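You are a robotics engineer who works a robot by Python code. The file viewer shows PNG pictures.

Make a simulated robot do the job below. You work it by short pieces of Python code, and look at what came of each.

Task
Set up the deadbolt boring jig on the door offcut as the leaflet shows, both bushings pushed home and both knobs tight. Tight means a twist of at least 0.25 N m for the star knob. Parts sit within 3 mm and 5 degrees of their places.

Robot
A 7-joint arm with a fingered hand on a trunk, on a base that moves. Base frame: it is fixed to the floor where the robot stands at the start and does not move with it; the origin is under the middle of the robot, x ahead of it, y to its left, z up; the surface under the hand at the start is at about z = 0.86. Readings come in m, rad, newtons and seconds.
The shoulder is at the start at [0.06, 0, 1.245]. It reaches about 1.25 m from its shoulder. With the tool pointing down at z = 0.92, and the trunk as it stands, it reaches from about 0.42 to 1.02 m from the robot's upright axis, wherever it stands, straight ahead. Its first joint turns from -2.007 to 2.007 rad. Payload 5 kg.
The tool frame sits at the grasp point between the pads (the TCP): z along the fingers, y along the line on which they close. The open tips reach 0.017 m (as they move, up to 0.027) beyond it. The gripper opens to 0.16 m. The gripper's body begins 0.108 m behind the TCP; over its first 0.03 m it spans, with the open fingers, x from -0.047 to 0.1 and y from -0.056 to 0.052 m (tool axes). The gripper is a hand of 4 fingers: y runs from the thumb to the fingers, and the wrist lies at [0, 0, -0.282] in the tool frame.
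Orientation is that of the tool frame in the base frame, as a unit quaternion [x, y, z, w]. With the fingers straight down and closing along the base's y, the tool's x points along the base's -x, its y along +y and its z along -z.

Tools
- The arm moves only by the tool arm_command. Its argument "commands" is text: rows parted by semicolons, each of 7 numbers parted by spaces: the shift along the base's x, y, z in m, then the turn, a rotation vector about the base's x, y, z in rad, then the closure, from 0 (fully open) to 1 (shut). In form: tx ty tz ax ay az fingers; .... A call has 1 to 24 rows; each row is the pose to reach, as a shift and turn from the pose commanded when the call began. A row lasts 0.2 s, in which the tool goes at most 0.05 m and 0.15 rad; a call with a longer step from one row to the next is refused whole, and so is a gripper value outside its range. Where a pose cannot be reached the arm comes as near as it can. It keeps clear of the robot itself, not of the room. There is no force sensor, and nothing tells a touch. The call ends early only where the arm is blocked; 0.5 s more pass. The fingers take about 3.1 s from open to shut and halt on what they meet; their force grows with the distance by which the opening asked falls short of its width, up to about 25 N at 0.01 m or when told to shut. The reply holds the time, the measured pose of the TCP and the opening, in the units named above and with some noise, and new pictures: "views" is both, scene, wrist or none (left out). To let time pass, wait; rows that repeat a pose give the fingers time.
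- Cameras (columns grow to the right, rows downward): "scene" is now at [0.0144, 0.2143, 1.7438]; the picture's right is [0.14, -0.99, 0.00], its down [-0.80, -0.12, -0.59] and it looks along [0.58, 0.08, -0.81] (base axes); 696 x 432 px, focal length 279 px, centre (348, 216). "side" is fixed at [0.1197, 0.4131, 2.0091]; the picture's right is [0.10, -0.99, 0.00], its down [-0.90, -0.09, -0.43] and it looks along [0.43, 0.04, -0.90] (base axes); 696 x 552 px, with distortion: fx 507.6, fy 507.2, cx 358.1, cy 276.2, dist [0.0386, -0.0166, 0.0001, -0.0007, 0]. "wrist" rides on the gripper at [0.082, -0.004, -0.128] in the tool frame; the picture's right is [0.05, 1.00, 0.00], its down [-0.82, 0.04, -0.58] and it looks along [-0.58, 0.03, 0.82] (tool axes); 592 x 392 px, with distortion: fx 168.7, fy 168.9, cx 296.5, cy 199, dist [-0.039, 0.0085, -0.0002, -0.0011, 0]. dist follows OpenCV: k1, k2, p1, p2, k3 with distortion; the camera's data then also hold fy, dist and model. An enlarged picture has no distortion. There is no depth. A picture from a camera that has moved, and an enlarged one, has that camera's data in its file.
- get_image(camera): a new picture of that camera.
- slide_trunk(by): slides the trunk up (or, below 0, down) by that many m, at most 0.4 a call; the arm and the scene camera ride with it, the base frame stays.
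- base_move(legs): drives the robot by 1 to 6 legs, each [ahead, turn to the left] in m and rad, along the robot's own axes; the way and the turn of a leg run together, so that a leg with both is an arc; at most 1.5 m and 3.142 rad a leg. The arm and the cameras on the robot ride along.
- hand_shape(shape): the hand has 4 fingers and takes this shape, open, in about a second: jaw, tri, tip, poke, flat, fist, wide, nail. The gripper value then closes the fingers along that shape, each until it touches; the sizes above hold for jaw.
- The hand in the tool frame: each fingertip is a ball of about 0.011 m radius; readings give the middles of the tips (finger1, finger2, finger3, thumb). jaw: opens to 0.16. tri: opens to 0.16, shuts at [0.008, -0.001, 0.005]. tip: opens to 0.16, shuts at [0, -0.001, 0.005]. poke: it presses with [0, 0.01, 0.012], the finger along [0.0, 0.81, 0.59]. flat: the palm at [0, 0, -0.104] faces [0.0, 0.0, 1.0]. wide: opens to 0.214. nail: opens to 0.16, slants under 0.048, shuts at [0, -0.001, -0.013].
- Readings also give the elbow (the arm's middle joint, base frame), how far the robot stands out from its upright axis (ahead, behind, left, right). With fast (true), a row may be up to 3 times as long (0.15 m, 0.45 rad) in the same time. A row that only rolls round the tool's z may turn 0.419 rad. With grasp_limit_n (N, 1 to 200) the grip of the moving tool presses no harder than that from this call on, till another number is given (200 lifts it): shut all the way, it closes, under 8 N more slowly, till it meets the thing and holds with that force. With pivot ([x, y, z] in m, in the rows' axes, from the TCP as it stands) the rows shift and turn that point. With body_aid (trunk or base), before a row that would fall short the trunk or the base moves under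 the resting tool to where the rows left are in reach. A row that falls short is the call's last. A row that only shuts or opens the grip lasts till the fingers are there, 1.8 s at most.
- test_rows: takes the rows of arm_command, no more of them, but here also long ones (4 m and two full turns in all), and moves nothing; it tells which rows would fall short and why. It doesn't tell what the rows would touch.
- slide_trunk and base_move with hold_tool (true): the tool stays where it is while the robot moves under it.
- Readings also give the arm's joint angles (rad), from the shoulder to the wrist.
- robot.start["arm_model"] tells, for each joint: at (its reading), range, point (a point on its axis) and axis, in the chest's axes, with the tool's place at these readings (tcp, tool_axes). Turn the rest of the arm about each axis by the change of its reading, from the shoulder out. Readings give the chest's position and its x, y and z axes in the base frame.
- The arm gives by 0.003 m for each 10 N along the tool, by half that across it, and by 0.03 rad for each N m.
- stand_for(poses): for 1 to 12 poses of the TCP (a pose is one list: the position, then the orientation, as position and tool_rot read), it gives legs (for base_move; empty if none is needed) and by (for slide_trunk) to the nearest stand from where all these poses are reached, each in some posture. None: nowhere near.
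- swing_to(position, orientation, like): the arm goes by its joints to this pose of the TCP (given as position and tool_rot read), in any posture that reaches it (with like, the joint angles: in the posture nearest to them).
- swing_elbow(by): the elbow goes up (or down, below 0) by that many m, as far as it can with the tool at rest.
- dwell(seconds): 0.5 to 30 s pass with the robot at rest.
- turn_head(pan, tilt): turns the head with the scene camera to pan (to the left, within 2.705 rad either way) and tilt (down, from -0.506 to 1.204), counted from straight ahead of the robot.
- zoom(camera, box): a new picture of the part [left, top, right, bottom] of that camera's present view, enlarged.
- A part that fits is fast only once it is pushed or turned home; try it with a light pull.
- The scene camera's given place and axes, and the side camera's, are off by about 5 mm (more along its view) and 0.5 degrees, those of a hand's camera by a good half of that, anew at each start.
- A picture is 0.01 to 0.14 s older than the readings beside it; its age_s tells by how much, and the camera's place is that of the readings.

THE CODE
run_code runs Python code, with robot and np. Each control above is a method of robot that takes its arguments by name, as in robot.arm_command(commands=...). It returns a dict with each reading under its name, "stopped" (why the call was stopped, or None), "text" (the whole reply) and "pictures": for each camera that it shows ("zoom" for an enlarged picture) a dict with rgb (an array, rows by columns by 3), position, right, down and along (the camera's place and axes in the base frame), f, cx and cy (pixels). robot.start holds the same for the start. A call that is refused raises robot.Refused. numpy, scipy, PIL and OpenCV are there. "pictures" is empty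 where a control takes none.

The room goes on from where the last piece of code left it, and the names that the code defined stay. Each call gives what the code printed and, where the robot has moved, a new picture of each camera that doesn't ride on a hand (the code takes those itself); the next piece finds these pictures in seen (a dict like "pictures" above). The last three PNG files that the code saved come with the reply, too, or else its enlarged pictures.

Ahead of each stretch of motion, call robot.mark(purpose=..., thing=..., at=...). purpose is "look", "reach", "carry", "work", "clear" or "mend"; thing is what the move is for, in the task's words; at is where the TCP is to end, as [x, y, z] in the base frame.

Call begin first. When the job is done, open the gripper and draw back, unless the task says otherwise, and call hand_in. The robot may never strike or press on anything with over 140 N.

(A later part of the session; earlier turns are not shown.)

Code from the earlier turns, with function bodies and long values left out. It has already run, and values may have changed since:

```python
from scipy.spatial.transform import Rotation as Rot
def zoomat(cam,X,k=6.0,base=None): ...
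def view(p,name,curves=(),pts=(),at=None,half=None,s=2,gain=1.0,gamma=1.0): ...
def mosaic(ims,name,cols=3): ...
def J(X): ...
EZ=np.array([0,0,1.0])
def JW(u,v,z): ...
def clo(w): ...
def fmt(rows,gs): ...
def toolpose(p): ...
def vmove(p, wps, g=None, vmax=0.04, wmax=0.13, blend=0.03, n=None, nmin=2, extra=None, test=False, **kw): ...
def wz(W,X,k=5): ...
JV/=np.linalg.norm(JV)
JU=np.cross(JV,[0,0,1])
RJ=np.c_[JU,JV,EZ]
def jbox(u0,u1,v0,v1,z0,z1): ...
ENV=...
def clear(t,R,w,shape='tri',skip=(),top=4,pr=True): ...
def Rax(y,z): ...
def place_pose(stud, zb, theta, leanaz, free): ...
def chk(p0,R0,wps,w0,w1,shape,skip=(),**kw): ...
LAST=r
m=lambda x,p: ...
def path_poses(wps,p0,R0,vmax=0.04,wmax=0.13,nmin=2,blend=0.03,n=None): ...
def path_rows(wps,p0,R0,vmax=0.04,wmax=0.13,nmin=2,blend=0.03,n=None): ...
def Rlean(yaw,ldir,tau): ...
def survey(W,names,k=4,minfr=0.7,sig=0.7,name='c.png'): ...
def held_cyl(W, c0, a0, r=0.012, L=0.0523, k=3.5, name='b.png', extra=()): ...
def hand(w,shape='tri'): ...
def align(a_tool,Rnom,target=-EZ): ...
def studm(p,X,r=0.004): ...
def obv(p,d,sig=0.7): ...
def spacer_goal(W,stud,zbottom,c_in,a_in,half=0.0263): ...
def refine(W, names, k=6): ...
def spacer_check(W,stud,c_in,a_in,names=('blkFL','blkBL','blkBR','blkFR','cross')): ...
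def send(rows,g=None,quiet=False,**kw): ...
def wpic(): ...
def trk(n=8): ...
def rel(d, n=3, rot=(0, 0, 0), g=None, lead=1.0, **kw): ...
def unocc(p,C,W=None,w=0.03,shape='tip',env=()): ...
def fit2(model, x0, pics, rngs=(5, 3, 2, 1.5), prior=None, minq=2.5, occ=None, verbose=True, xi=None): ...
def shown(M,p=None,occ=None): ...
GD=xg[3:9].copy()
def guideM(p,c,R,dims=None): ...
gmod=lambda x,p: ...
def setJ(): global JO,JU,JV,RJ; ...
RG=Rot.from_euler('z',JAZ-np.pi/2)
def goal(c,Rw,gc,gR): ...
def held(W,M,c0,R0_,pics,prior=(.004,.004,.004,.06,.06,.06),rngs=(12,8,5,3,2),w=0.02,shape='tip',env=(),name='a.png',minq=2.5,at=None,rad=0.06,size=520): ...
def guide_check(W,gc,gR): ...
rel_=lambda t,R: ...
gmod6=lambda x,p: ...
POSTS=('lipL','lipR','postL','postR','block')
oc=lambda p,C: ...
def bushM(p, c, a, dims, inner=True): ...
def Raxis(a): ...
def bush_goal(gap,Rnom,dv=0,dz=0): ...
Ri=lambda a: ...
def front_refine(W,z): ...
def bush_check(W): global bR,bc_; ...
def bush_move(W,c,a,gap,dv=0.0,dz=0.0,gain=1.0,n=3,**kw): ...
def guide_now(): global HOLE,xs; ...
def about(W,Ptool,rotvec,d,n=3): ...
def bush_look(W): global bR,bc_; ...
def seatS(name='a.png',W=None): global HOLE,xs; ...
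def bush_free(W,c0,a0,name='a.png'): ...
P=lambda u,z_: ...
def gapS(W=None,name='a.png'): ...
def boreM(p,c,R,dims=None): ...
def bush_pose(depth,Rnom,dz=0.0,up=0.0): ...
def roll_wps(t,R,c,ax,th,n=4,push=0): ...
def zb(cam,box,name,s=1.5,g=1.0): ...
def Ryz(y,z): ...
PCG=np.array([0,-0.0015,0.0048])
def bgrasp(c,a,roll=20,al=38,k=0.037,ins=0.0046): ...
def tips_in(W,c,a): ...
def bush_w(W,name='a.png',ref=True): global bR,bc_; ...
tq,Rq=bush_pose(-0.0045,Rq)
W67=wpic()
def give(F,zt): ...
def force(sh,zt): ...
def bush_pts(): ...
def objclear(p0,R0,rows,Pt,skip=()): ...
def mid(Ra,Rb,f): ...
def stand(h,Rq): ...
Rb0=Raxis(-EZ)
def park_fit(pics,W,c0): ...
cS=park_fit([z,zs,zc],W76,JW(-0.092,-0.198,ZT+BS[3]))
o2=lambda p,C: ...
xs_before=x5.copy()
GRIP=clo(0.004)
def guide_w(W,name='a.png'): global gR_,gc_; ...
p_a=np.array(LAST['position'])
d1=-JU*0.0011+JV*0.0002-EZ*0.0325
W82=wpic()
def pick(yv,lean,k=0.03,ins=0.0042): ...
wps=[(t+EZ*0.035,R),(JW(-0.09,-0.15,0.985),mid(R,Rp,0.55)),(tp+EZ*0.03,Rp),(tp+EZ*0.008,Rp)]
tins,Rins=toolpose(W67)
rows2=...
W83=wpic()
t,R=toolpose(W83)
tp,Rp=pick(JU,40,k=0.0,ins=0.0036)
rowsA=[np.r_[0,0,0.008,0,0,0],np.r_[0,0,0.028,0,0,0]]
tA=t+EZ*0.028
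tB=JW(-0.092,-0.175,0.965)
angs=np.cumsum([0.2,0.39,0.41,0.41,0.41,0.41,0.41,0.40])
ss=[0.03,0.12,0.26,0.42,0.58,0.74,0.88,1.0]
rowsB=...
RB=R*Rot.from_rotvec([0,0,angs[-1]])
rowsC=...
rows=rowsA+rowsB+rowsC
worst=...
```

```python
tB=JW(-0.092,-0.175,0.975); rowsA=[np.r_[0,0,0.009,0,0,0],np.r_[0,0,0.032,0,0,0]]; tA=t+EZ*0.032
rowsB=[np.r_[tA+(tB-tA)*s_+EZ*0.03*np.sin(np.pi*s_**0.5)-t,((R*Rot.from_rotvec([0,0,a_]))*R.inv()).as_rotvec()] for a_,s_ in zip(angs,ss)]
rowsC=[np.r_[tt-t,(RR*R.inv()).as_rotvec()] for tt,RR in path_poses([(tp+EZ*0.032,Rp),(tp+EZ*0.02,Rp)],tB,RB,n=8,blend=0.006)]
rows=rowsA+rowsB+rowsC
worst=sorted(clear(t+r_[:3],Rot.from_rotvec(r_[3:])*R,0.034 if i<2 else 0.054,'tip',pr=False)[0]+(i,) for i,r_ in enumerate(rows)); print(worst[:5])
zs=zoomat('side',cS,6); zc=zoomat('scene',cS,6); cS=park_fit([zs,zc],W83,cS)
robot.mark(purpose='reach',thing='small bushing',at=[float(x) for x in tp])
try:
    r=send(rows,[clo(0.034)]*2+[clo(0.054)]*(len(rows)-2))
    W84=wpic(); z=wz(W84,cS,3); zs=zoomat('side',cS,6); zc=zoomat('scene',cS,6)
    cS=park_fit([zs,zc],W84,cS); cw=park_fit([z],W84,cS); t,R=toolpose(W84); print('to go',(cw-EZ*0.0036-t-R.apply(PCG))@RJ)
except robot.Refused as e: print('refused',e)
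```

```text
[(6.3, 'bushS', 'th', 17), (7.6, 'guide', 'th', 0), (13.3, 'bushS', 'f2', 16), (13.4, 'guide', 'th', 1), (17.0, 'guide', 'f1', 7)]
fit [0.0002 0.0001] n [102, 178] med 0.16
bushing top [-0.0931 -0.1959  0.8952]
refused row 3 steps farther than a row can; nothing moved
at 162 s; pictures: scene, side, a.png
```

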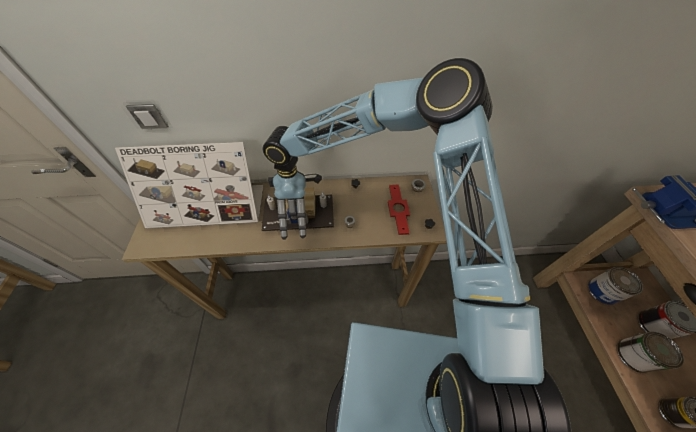

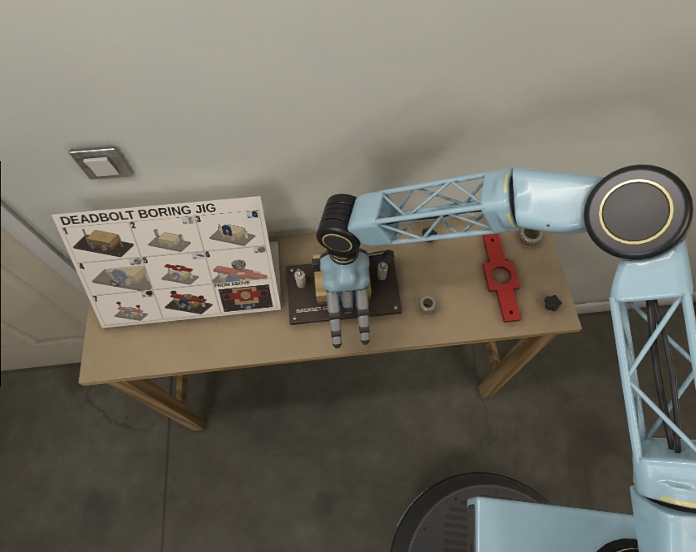

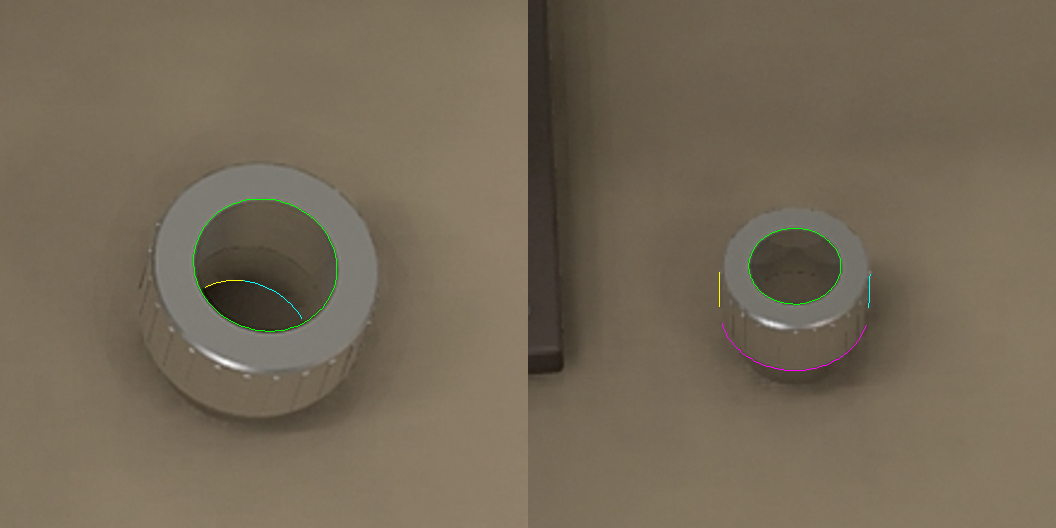

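```python
def steps(rows):
    P_=[np.zeros(6)]+list(rows)
    return max(np.linalg.norm(b[:3]-a_[:3]) for a_,b in zip(P_,P_[1:])),max((Rot.from_rotvec(b[3:])*Rot.from_rotvec(a_[3:]).inv()).magnitude() for a_,b in zip(P_,P_[1:]))
tp,Rp=pick(JU,40,k=0.0,ins=0.0036)
Rm=Ryz(JV,-EZ*np.cos(0.35)+JU*0*np.sin(0.35)); Rm=Rot.from_rotvec(JU*np.radians(20))*Rm
wps=[(t+EZ*0.034,R*Rot.from_rotvec([0,0,0.12])),(JW(-0.085,-0.11,0.985),Rm),(tp+EZ*0.03,Rp)]
rows=chk(t,R,wps,0.036,0.054,'tip',n=24,blend=0.006,vmax=0.018,wmax=0.14); print(steps(rows))
print(robot.test_rows(commands=fmt(rows,[GRIP]*len(rows)))['text'])
```

```text
24 rows; least clearance [(6.1, 'studR', 'f3', 17), (7.7, 'block', 'th', 0), (11.8, 'studR', 'f3', 16)]
(np.float64(0.014821359151831668), 0.1521308646477242)
every row is in reach
fingertips at the last pose, as now bent (base frame): [[0.718, 0.335, 0.954], [0.629, 0.305, 0.92], [0.729, 0.289, 0.917], [0.572, 0.291, 0.922]]
at 162 s; pictures: scene, side
```

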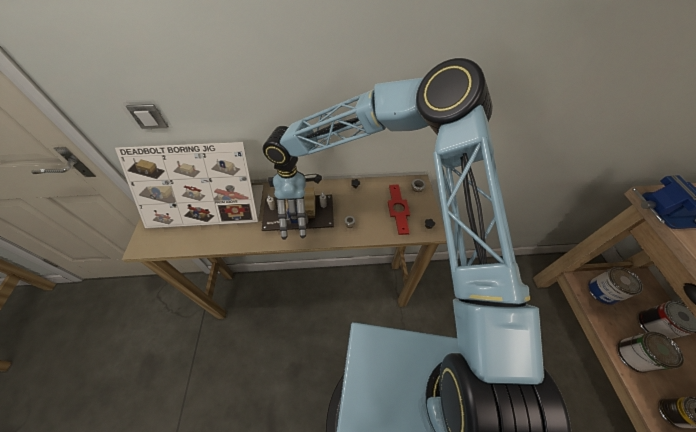

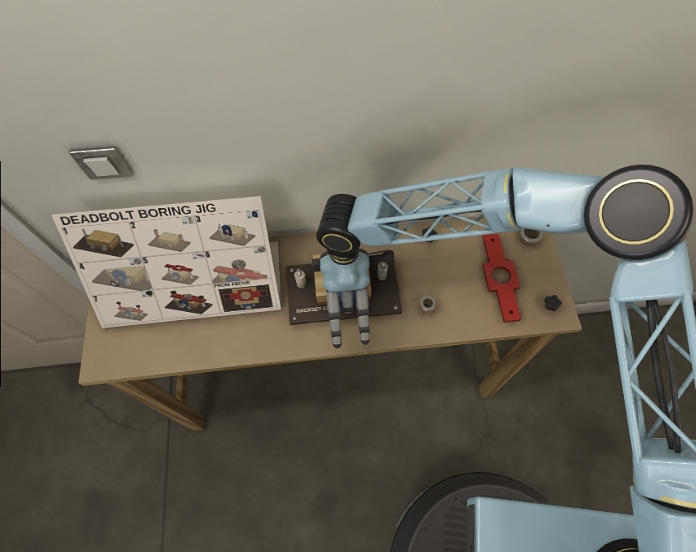

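```python
yv=JU*np.cos(0.2)+JV*np.sin(0.2); tp,Rp=pick(yv,40,k=0.0,ins=0.0036); clear(tp,Rp,0.054,'tip',skip=('bushS',))
wps=[(t+EZ*0.036,R*Rot.from_rotvec([0,0,0.15])),(JW(-0.088,-0.12,0.995),Rm),(JW(-0.093,-0.185,0.97),mid(Rm,Rp,0.55)),(tp+EZ*0.028,Rp)]
rows=chk(t,R,wps,0.036,0.054,'tip',n=24,blend=0.006,vmax=0.022,wmax=0.14); print(steps(rows))
r=send(rows,[clo(0.034)]*3+[clo(0.054)]*21)
W84=wpic(); z=wz(W84,cS,3); zs=zoomat('side',cS,6); zc=zoomat('scene',cS,6)
cS=park_fit([zs,zc],W84,cS); cw=park_fit([z],W84,cS); t,R=toolpose(W84); print('to go',(cw-EZ*0.0036-t-R.apply(PCG))@RJ)
```

```text
[(0.2, 'table', 'f3'), (19.5, 'table', 'f2'), (19.6, 'table', 'th'), (32.3, 'spR', 'f1')]
24 rows; least clearance [(8.4, 'block', 'th', 0), (12.3, 'bushS', 'f2', 23), (14.3, 'bushS', 'th', 22)]
(np.float64(0.016686531151805517), 0.1415826898788423)
{'t': 167.6, 'stopped': None, 'position': [0.6038, 0.2937, 0.9234], 'tool_rot': [0.516, 0.785, 0.186, -0.287], 'opening': 0.0527, 'joint angles': [0.394, 1.058, 0.799, 1.876, -0.01, 0.592, -0.251]}
tips [[0.0292, 0.1238, -0.014], [0.0009, 0.0376, 0.0066], [-0.0298, 0.1242, -0.0146], [0.0001, -0.0394, 0.0037]] chest [-0.0002, 0.0002, 1.2456]
fit [-0.  0.] n [93, 93] med 0.27
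bushing top [-0.0931 -0.1959  0.8952]
fit [0.0003 0.    ] n [136] med 0.13
bushing top [-0.0928 -0.196   0.8952]
to go [-0.0037  0.0002 -0.0285]
at 168 s; pictures: scene, side, a.png
```

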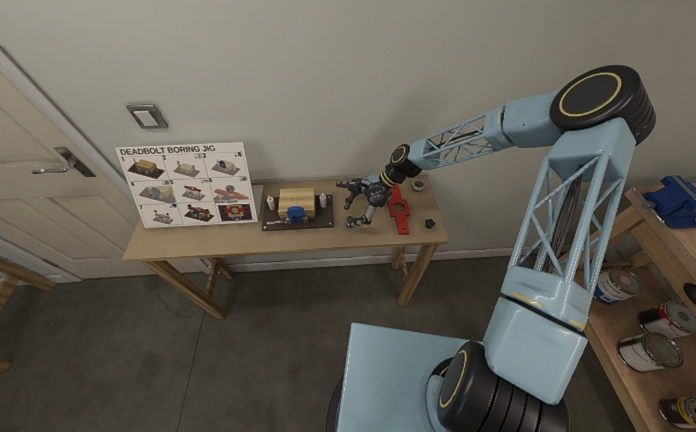

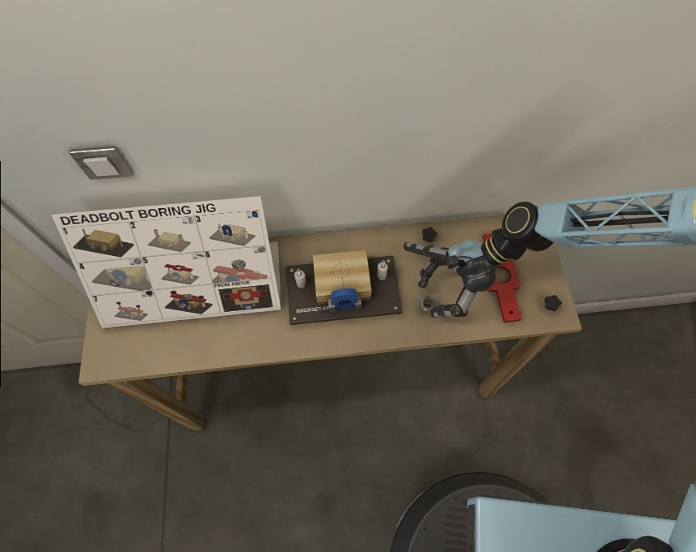

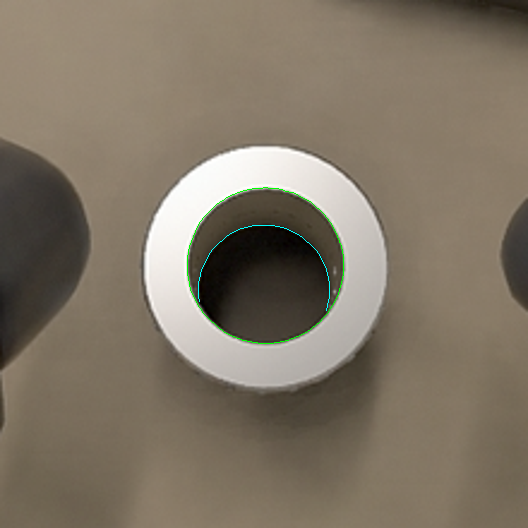

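```python
r=rel(-JU*0.0034+JV*0.0002-EZ*0.0285,n=4,lead=2,g=clo(0.05))
W85=wpic(); t,R=toolpose(W85); z=wz(W85,cS,3)
bc_,bR,c,Rw=held(W85,boreM,R.inv().apply(cS-t),R.inv()*Rb0,[z],rngs=(16,12,8,5,3,2),w=0.05,name='a.png',prior=(.003,.003,.003,.01,.01,.01)); a=Rw.apply([0,0,1]); print(bc_,J(c))
for f in (LAST['fingertips'][1],LAST['fingertips'][3]): q=t+R.apply(f)-c; print(np.round([q@yv,q@np.cross(yv,-EZ),-q[2]],4))
```

```text
{'t': 168.9, 'stopped': None, 'position': [0.599, 0.2941, 0.8957], 'tool_rot': [0.515, 0.786, 0.186, -0.287], 'opening': 0.0498, 'joint angles': [0.382, 1.103, 0.777, 1.871, -0.026, 0.557, -0.269]}
tips [[0.0303, 0.1244, -0.0148], [-0.0001, 0.0355, 0.0065], [-0.0305, 0.122, -0.0119], [-0.0004, -0.0375, 0.0044]] chest [-0.0004, -0.0001, 1.2456]
fit [ 0.0008 -0.0002  0.      0.0041  0.0008  0.    ] n [138] med 0.06
[ 0.0027 -0.0012  0.0008] [-0.0924 -0.1963  0.8952]
[0.0367 0.0015 0.0062]
[-0.0363 -0.0001  0.0047]
at 169 s; pictures: scene, side, a.png
```

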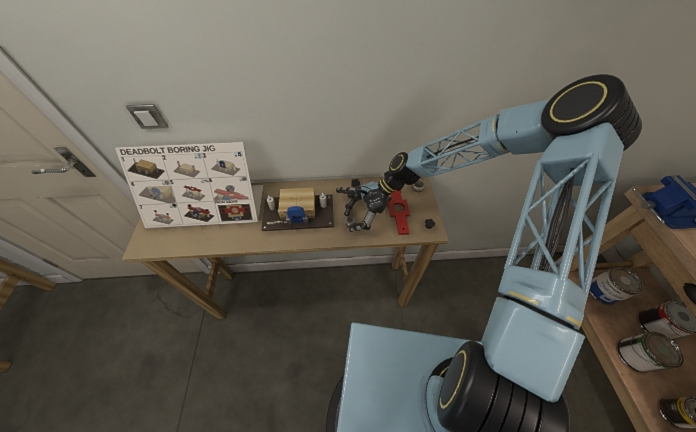

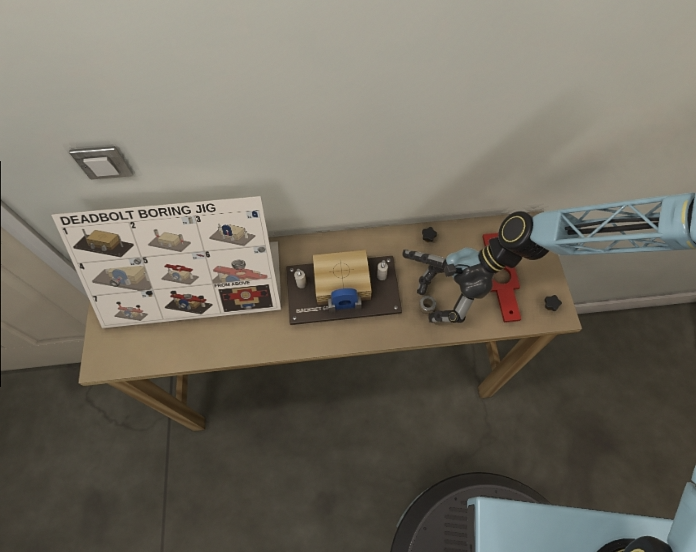

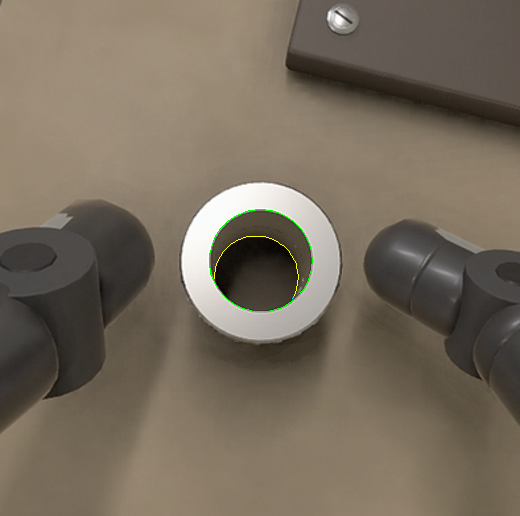

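```python
GRIP=clo(0.024); d=EZ*0.0012
r=send([np.r_[d,0,0,0],np.r_[d,0,0,0],np.r_[d+EZ*0.005,0,0,0],np.r_[d+EZ*0.018,0,0,0]],[clo(0.046),GRIP,GRIP,GRIP],grasp_limit_n=20)
W86=wpic(); t,R=toolpose(W86); z=wz(W86,t+R.apply(bc_),3)
bc_,bR,c,Rw=held(W86,boreM,bc_,bR,[z],rngs=(16,12,8,5,3,2),w=0.04,name='a.png'); a=Rw.apply([0,0,1]); print(bc_,J(c),a@RJ)
for f in (LAST['fingertips'][1],LAST['fingertips'][3]): q=t+R.apply(f)-c; print(np.round([q@yv,q@np.cross(yv,a),q@a],4))
Xm=JW(-0.07,0,0.92); zs=zoomat('side',Xm,6); zc=zoomat('scene',Xm,6)
o2=lambda p,C:unocc(p,C,None,env=POSTS)&(C[:,2]>0.874)
xs=fit2(lambda x,p:gmod6(x,p),xs_before,[zs,zc],rngs=(8,6,4,3,2),prior=[.001,.001,.001,.01,.01,.01],occ=o2)
mosaic([view(p,None,shown(gmod6(xs,p),p,o2),at=Xm,half=140,s=2.5,gamma=0.6) for p in (zs,zc)],'b.png',2)
HOLE=JW(*xs[:3])+(RG*Rot.from_rotvec(xs[3:6])).apply([0,-GD[1]/2,GD[5]]); print('hole',J(HOLE))
```

```text
{'t': 170.8, 'stopped': None, 'position': [0.5991, 0.2925, 0.9149], 'tool_rot': [0.515, 0.786, 0.185, -0.286], 'opening': 0.0347, 'joint angles': [0.393, 1.07, 0.791, 1.885, -0.014, 0.572, -0.26]}
tips [[0.0298, 0.1007, 0.0022], [-0.0001, 0.0266, 0.0048], [-0.0294, 0.1078, -0.0009], [0.0, -0.0287, 0.003]] chest [-0.0002, -0.0001, 1.2455]
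fit [ 0.0004 -0.001  -0.0002  0.2152  0.1374  0.0006] n [97] med 0.17
[ 0.0017 -0.0012  0.0003] [-0.094  -0.1978  0.9143] [-0.0884  0.2385 -0.9671]
[0.0278 0.0003 0.0038]
[-0.0275 -0.0004  0.0042]
fit [-0.0679  0.0002  0.8715  0.0149  0.0045  0.0044] n [210, 234] med 0.2
hole [-0.0762 -0.      0.907 ]
at 171 s; pictures: scene, side, a.png, b.png
```

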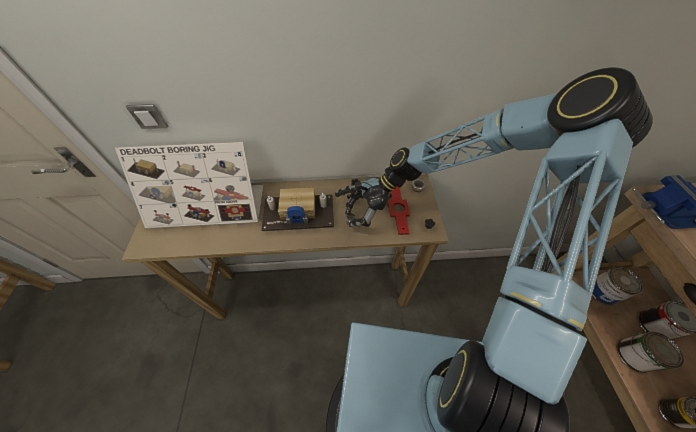

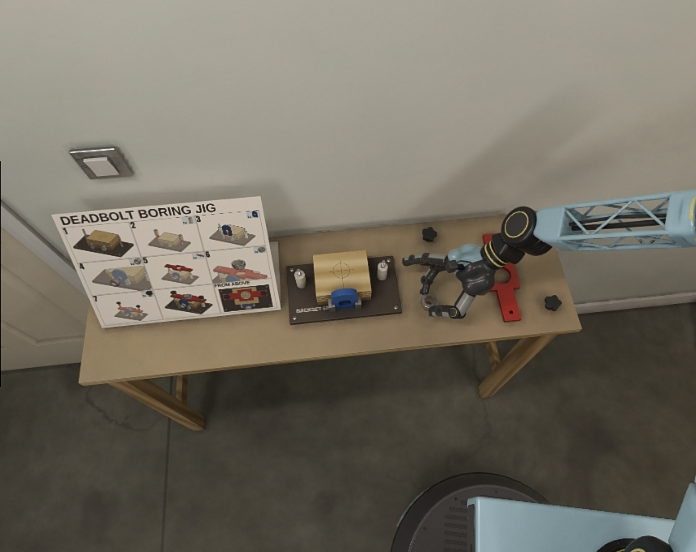

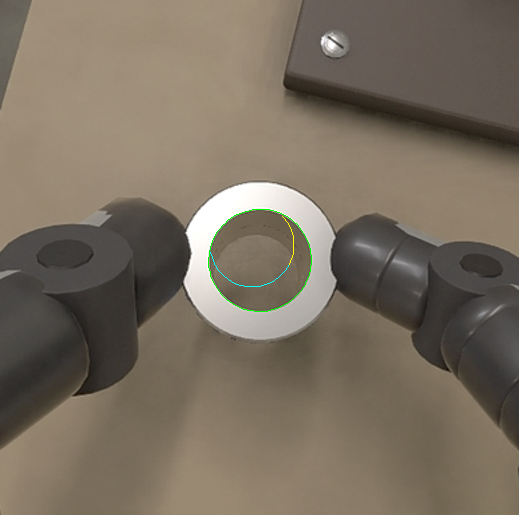

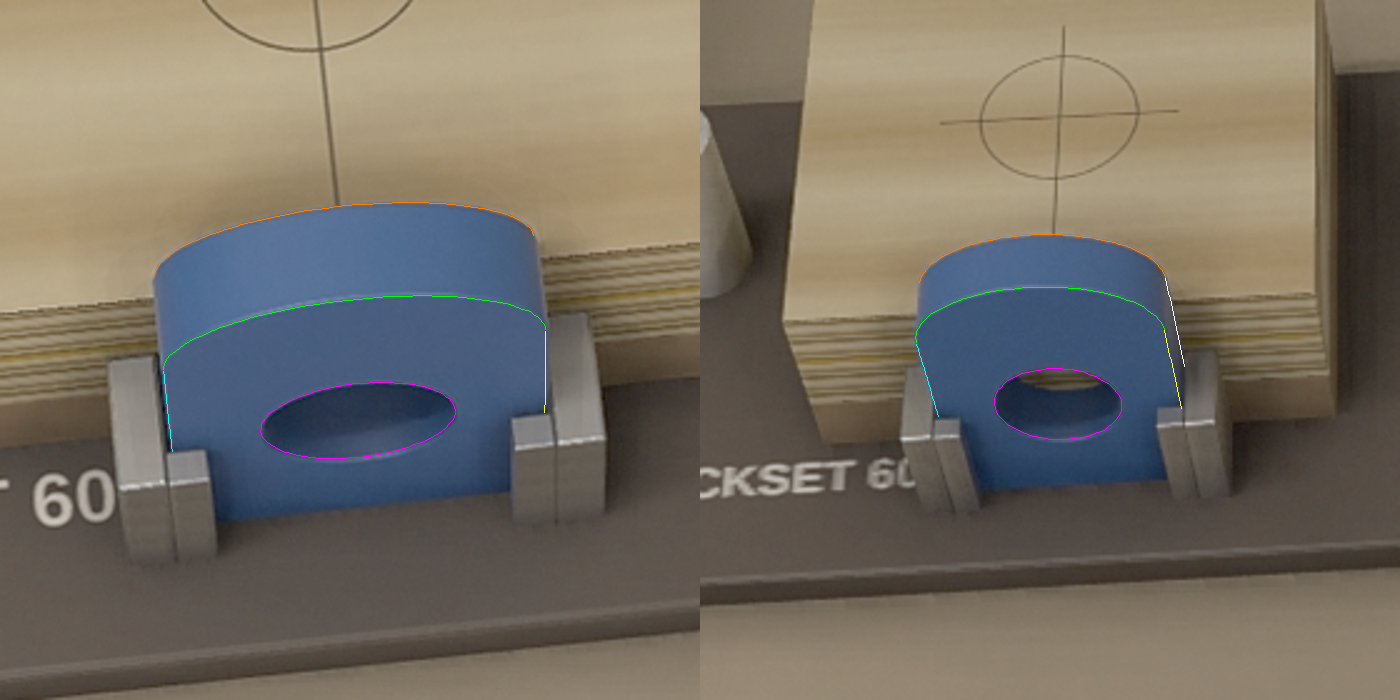

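```python
t,R=toolpose(W86); z=wz(W86,c,3); zs=zoomat('side',c,6); zc=zoomat('scene',c,6)
bc_,bR,c,Rw=held(W86,boreM,np.array([0.0017,-0.0012,0.0008]),R.inv()*Rb0,[z,zs,zc],rngs=(6,4,3,2),w=0.036,name='a.png',minq=1.5,rad=0.04); a=Rw.apply([0,0,1]); print(bc_,J(c),a@RJ, bR.apply([0,0,1]))
for f in (LAST['fingertips'][1],LAST['fingertips'][3]): q=t+R.apply(f)-c; print(np.round([q@yv,q@np.cross(yv,a),q@a],4))
```

```text
fit [-0.      0.      0.0001 -0.0004 -0.0042 -0.    ] n [141, 115, 134] med 0.2
[ 0.0018 -0.0012  0.0007] [-0.0941 -0.1974  0.9141] [ 0.004  -0.0012 -1.    ] [-0.643   0.0058  0.7658]
[0.0278 0.0012 0.0045]
[-0.0275  0.0001  0.0027]
at 171 s; pictures: a.png
```

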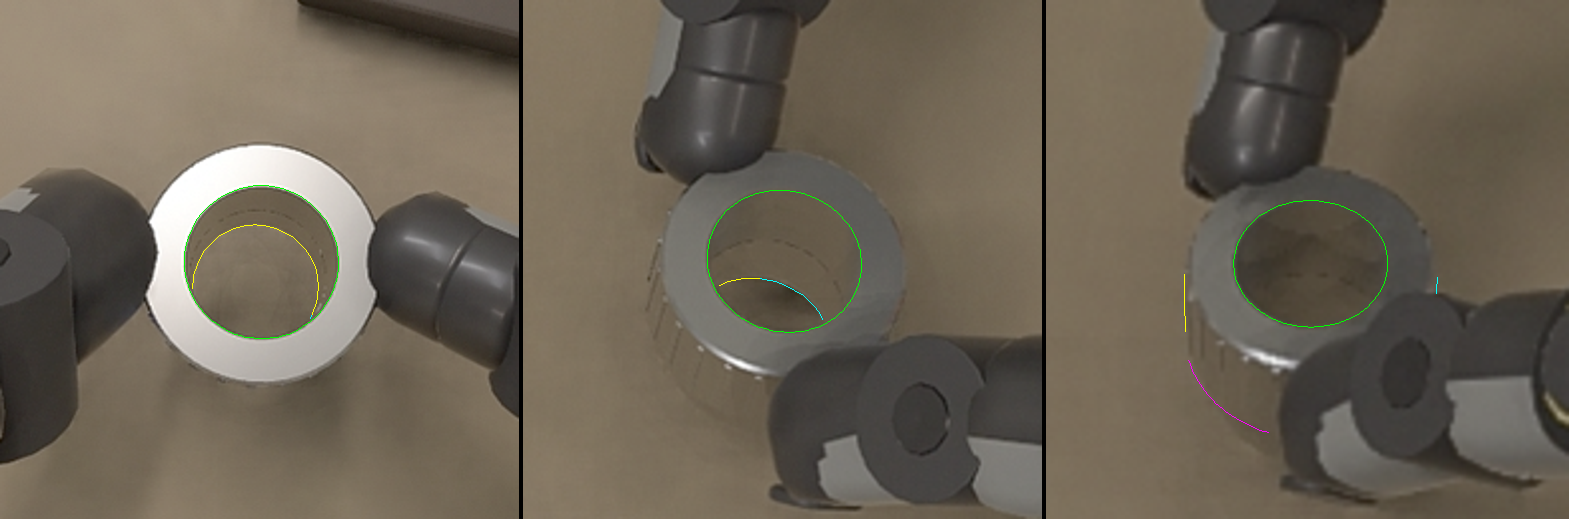

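```python
t,R=toolpose(W86)
r_=np.radians(41); pdir=JV*np.cos(r_)+EZ*np.sin(r_); ndir=-JV*np.sin(r_)+EZ*np.cos(r_)
Rn=Ryz(pdir,JU*0.766-ndir*0.643)
tq,Rq=bush_pose(-0.006,Rn,up=0.02)
th_,Rh_=bush_pose(0.0152,Rn); clear(th_,Rh_,0.031,'tip',skip=('bushS',),top=6)
ENV.pop('bushS',None)
wps=[(JW(-0.115,-0.165,0.94),mid(R,Rq,0.2)),(JW(-0.136,-0.035,0.925),mid(R,Rq,0.8)),(tq-JU*0.014,Rq),(tq,Rq)]
rows=chk(t,R,wps,0.033,0.033,'tip',blend=0.006,wmax=0.13,vmax=0.03); objclear(t,R,rows,bc_+bR.apply(bush_pts())); print(steps(rows))
print(robot.test_rows(commands=fmt(rows,[GRIP]*len(rows)))['text'])
```

```text
[(-1.8, 'lipR', 'th'), (2.4, 'postR', 'th'), (3.2, 'guide', 'f2'), (3.7, 'guide', 'th'), (4.4, 'plate', 'th'), (8.8, 'lipL', 'f2')]
16 rows; least clearance [(9.3, 'plate', 'th', 15), (14.8, 'plate', 'th', 14), (15.8, 'guide', 'f1', 7)]
object [(20.8, 'table'), (26.9, 'table'), (35.4, 'table'), (36.7, 'plate'), (31.8, 'plate'), (30.1, 'plate'), (28.8, 'plate'), (27.7, 'plate'), (27.1, 'plate'), (22.6, 'lipR'), (19.2, 'lipR'), (20.5, 'lipR'), (18.5, 'lipR'), (15.1, 'lipR'), (11.2, 'lipL'), (5.4, 'guide')]
(np.float64(0.0179903726986861), 0.12494549035681443)
every row is in reach
fingertips at the last pose, as now bent (base frame): [[0.496, 0.569, 0.957], [0.532, 0.505, 0.924], [0.536, 0.55, 0.998], [0.54, 0.464, 0.889]]
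at 171 s; pictures: scene, side
```

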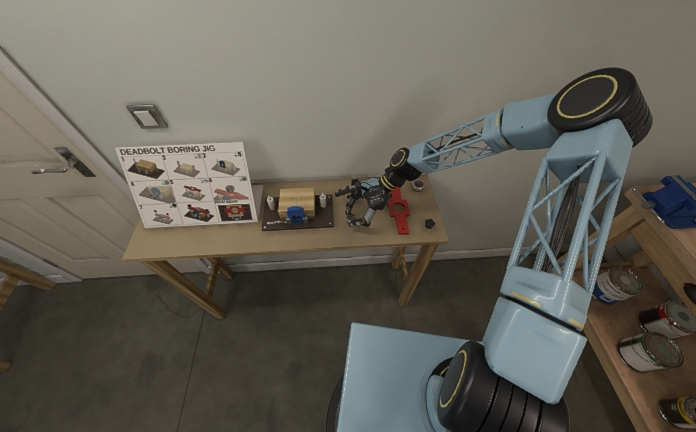

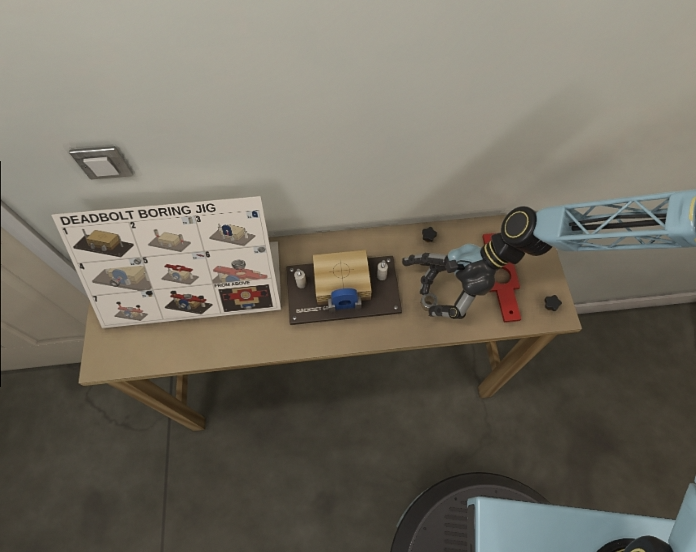

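```python
robot.mark(purpose='carry',thing='small bushing',at=[float(x) for x in tq+JU*0.021])
r=send(rows,[GRIP]*len(rows))
W87=wpic(); c,a=bush_w(W87); tips_in(W87,c,a)
```

```text
{'t': 174.7, 'stopped': None, 'position': [0.5319, 0.4827, 0.9088], 'tool_rot': [0.055, 0.856, 0.36, 0.366], 'opening': 0.0341, 'joint angles': [-0.656, 0.951, 0.197, 2.297, 0.138, -1.192, -0.895]}
tips [[0.0303, 0.0964, 0.0042], [-0.0001, 0.0266, 0.0048], [-0.0304, 0.1019, 0.0024], [0.0, -0.0287, 0.003]] chest [-0.0003, 0.0002, 1.2453]
fit [-0.0002 -0.0001 -0.0001 -0.0043  0.0379  0.0219] n [154] med 0.07
stop [ 0.04  0.55 -0.39  0.04  0.09  0.3 ] 158 0.35
bc_ [ 0.002  -0.0014  0.0006] face [-0.1164  0.0025  0.909 ] axis [ 0.9996  0.0244 -0.0167] tip - hole mm [-5.0363  3.334   1.4688]
[-0.1122  0.0243  0.9266] in bushing [0.0045 0.0217 0.0177]
[-0.1131 -0.0182  0.8911] in bushing [ 0.0032 -0.0207 -0.0179]
mid [ 0.0038  0.0005 -0.0001]
at 175 s; pictures: scene, side, a.png
```

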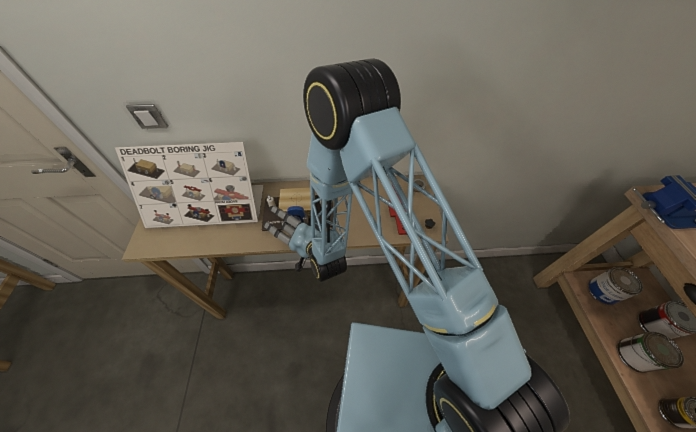

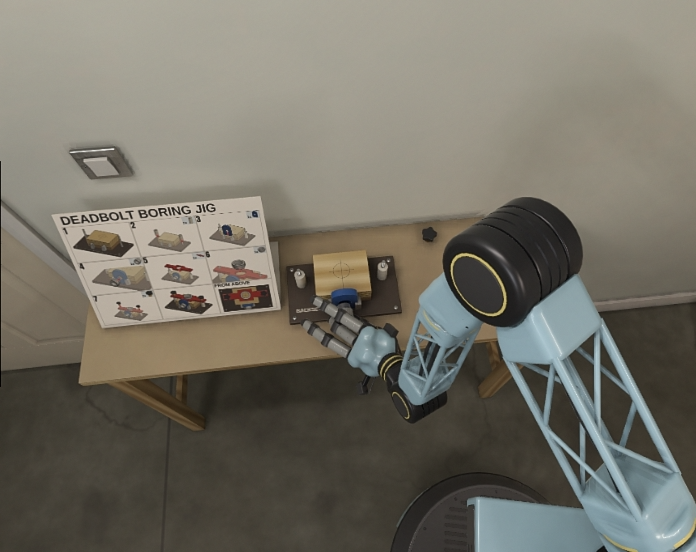

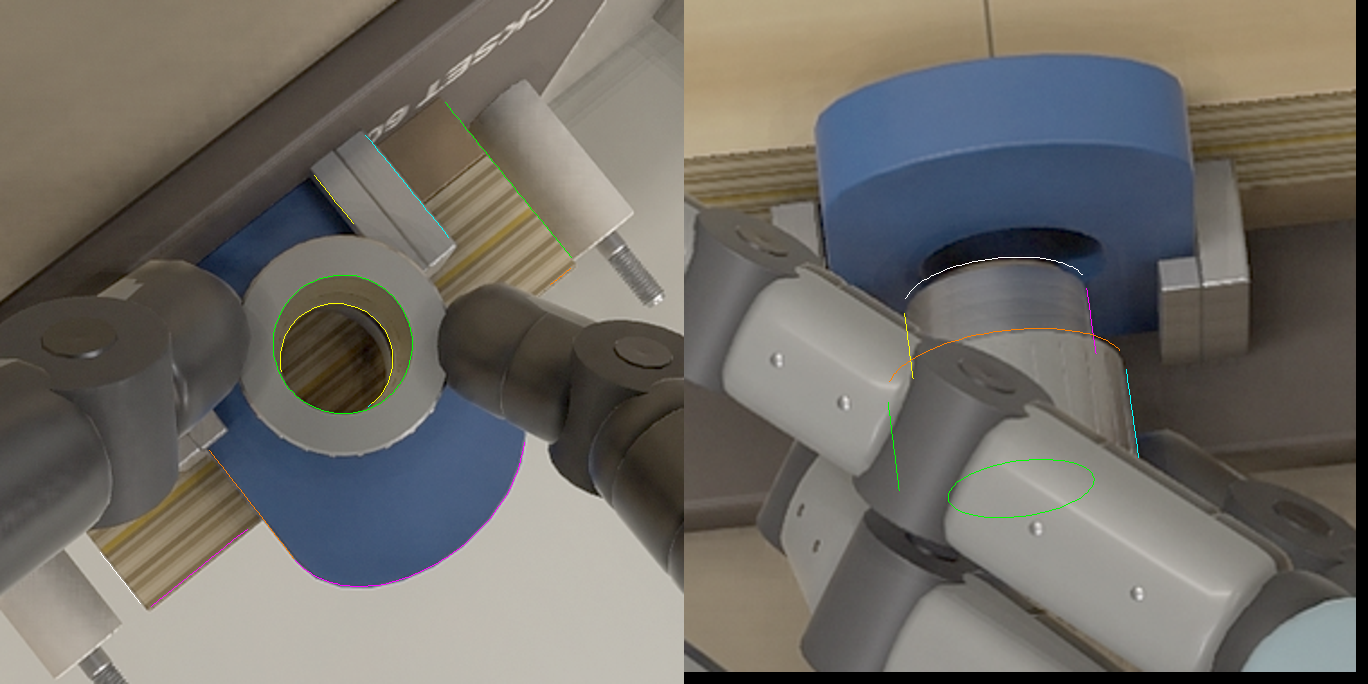

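```python
t,R=toolpose(W87); tq,Rq=bush_pose(-0.0022,R)
r=vmove(W87,[(tq,Rq)],n=3)
W88=wpic(); c,a=bush_w(W88); tips_in(W88,c,a)
```

```text
{'t': 175.7, 'stopped': None, 'position': [0.5362, 0.4814, 0.9056], 'tool_rot': [0.064, 0.853, 0.357, 0.376], 'opening': 0.0341, 'joint angles': [-0.663, 0.967, 0.195, 2.288, 0.168, -1.215, -0.899]}
tips [[0.0303, 0.0964, 0.0042], [-0.0001, 0.0266, 0.0048], [-0.0304, 0.1019, 0.0024], [0.0, -0.0287, 0.003]] chest [-0.0004, 0.0002, 1.2453]
fit [ 0.0001  0.     -0.      0.     -0.0002 -0.0007] n [152] med 0.06
stop [ 1.24  0.64  0.7   0.05 -0.13  0.25] 170 0.36
bc_ [ 0.0019 -0.0014  0.0007] face [-0.113  -0.0002  0.9056] axis [ 1.      0.     -0.0032] tip - hole mm [-1.5828 -0.2108 -1.4917]
[-0.1086  0.0215  0.9232] in bushing [0.0044 0.0218 0.0176]
[-0.11   -0.0209  0.8878] in bushing [ 0.0031 -0.0207 -0.0178]
mid [ 0.0037  0.0005 -0.0001]
at 176 s; pictures: scene, side, a.png
```

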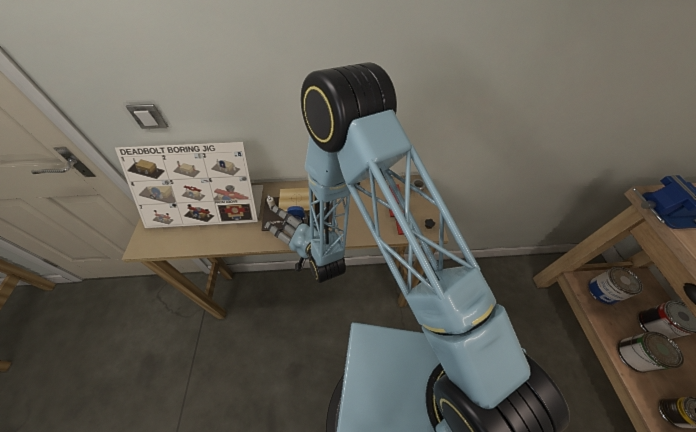

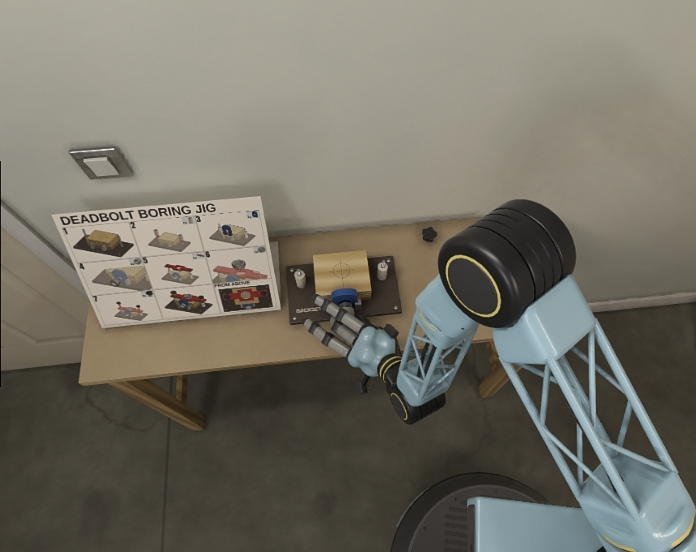

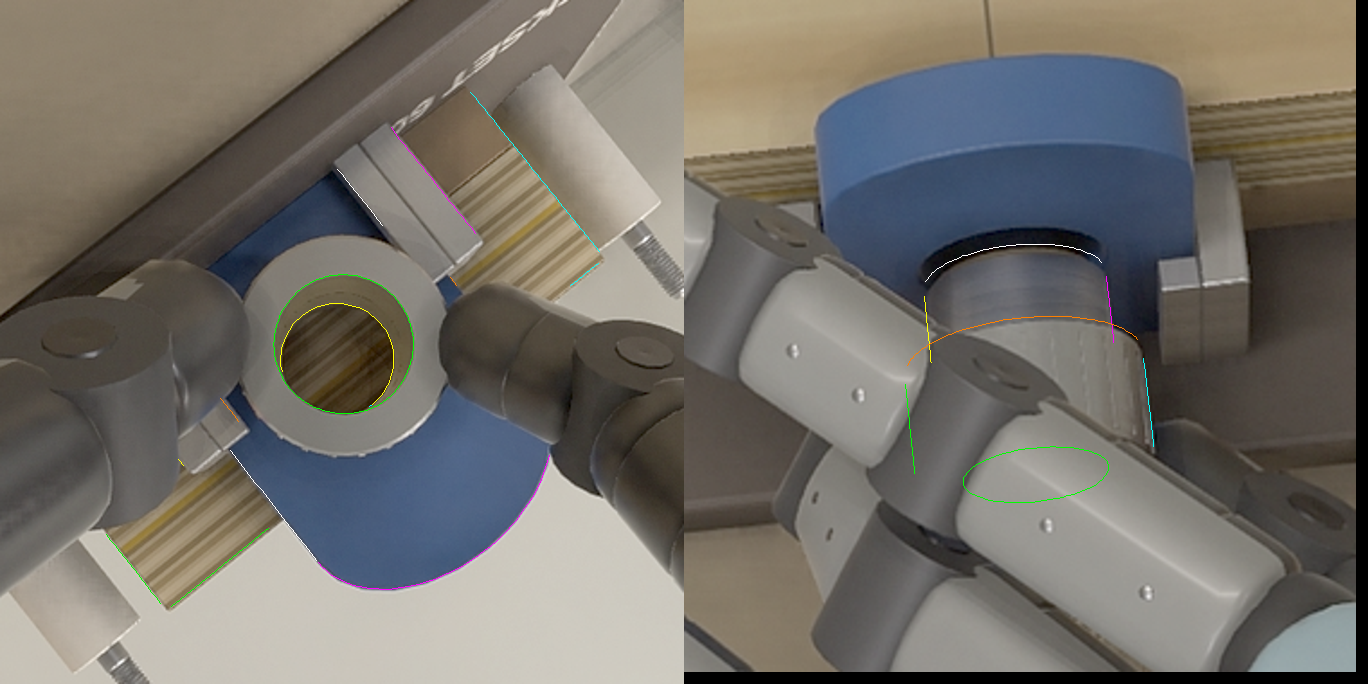

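```python
robot.mark(purpose='work',thing='small bushing',at=[float(x) for x in np.array(LAST['position'])+JU*0.017])
p_a=np.array(LAST['position']); dl=EZ*0.0014+JV*0.0001
r=send([np.r_[dl+JU*0.0003,0,0,0],np.r_[dl+JU*0.002,0,0,0],np.r_[dl+JU*0.006,0,0,0],np.r_[dl+JU*0.009,0,0,0]],[GRIP]*4)
print('moved',(np.array(LAST['position'])-p_a)@RJ)
W89=wpic(); c,a=bush_w(W89); tips_in(W89,c,a)
```

```text
{'t': 177.0, 'stopped': None, 'position': [0.5451, 0.4836, 0.9078], 'tool_rot': [0.063, 0.852, 0.357, 0.377], 'opening': 0.0347, 'joint angles': [-0.656, 0.963, 0.19, 2.274, 0.157, -1.197, -0.899]}
tips [[0.0297, 0.0955, 0.0042], [-0.0001, 0.0266, 0.0048], [-0.0304, 0.1019, 0.0024], [-0.0002, -0.0277, 0.003]] chest [-0.0004, 0.0002, 1.2453]
moved [0.0092 0.0003 0.0022]
fit [-0.0001  0.0001  0.0002  0.002  -0.0101 -0.0077] n [150] med 0.05
stop [ 1.34  1.62  0.25 -6.7  -0.17  0.12] 160 0.33
bc_ [ 0.0019 -0.0011  0.0006] face [-0.1043 -0.      0.9071] axis [ 0.9999 -0.0076  0.0067] tip - hole mm [ 7.1537 -0.2588  0.3628]
[-0.0997  0.0217  0.9244] in bushing [0.0045 0.0217 0.0172]
[-0.1011 -0.0203  0.89  ] in bushing [ 0.0033 -0.0203 -0.0171]
mid [0.0039 0.0007 0.    ]
at 177 s; pictures: scene, side, a.png
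```

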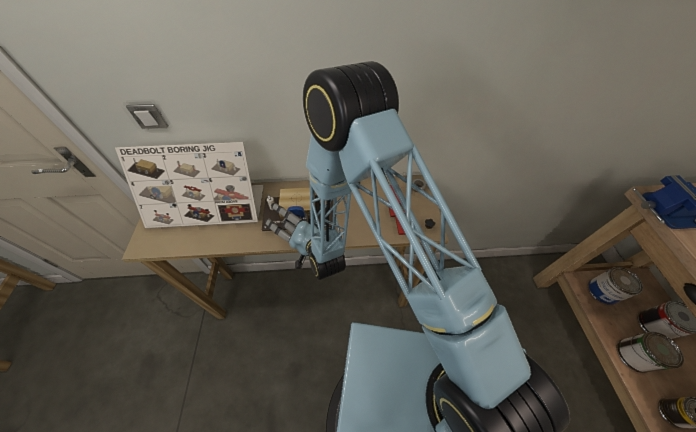

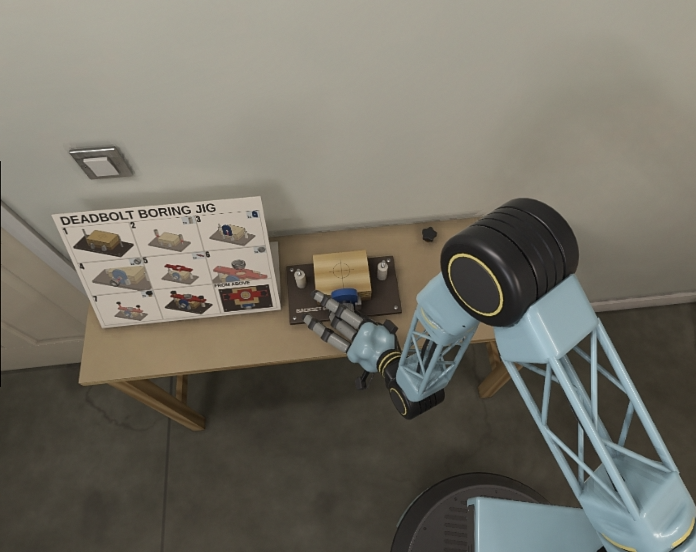

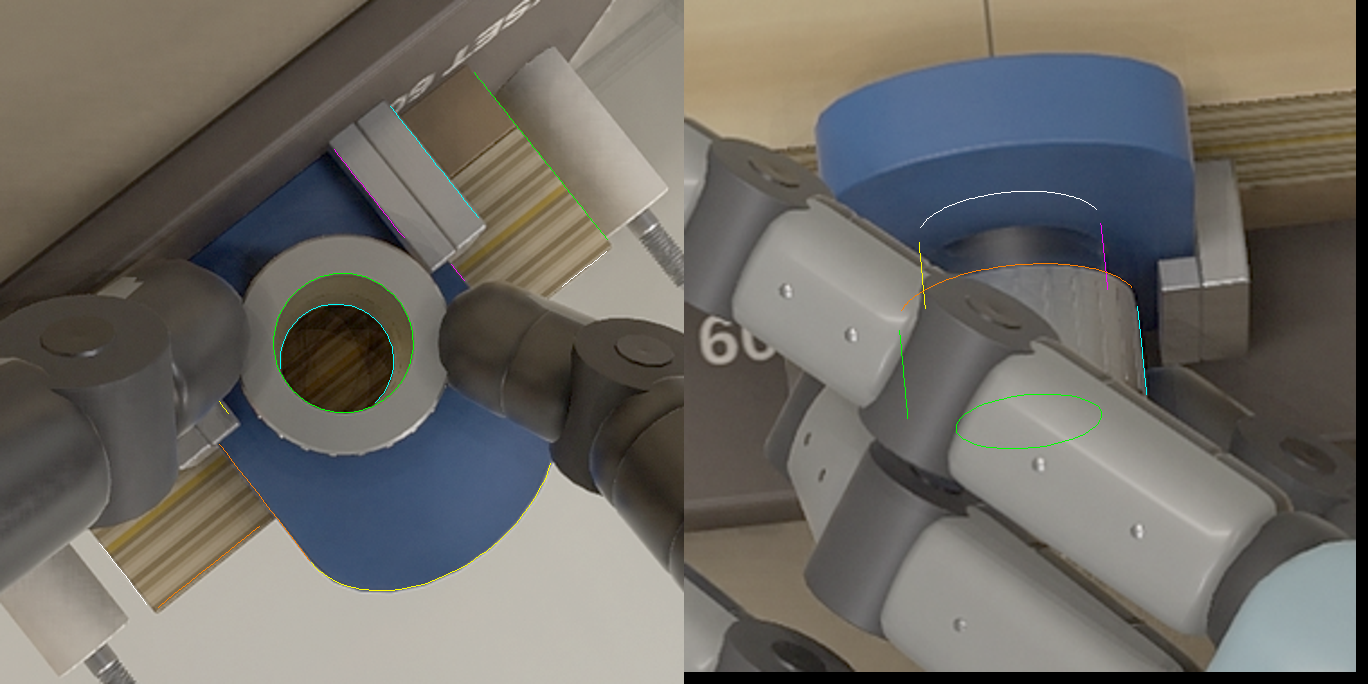

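```python
p_a=np.array(LAST['position']); d1=JU*0.0088+JV*0.0002-EZ*0.0002
r=rel(d1,n=4)
t,R=toolpose(W89); zt=R.apply([0,0,1]); mv=np.array(LAST['position'])-p_a
print('moved',mv@RJ,'force',force(d1-mv,zt)@RJ)
W90=wpic(); c,a=bush_w(W90); tips_in(W90,c,a)
```

```text
{'t': 177.9, 'stopped': None, 'position': [0.5502, 0.4851, 0.908], 'tool_rot': [0.065, 0.853, 0.356, 0.376], 'opening': 0.0345, 'joint angles': [-0.653, 0.96, 0.188, 2.262, 0.152, -1.176, -0.897]}
tips [[0.0297, 0.0955, 0.0042], [0.0002, 0.0254, 0.0062], [-0.0304, 0.1019, 0.0024], [-0.0002, -0.0277, 0.003]] chest [-0.0008, 0.0002, 1.2453]
moved [0.0053 0.0004 0.0002] force [15.7291 -5.0304  1.7975]
fit [-0.0001  0.0002  0.0003 -0.0004  0.0022 -0.0161] n [147] med 0.05
stop [-0.64  0.32  1.11 -8.11 -0.07  0.18] 154 0.32
bc_ [ 0.0019 -0.0008  0.0005] face [-0.0983  0.0006  0.9076] axis [ 0.9997 -0.0243  0.0008] tip - hole mm [13.096  -0.2324  0.6235]
[-0.0927  0.0219  0.9229] in bushing [0.0051 0.0215 0.0153]
[-0.0951 -0.02    0.8902] in bushing [ 0.0037 -0.0205 -0.0174]
mid [ 0.0044  0.0005 -0.0011]
at 178 s; pictures: scene, side, a.png
```

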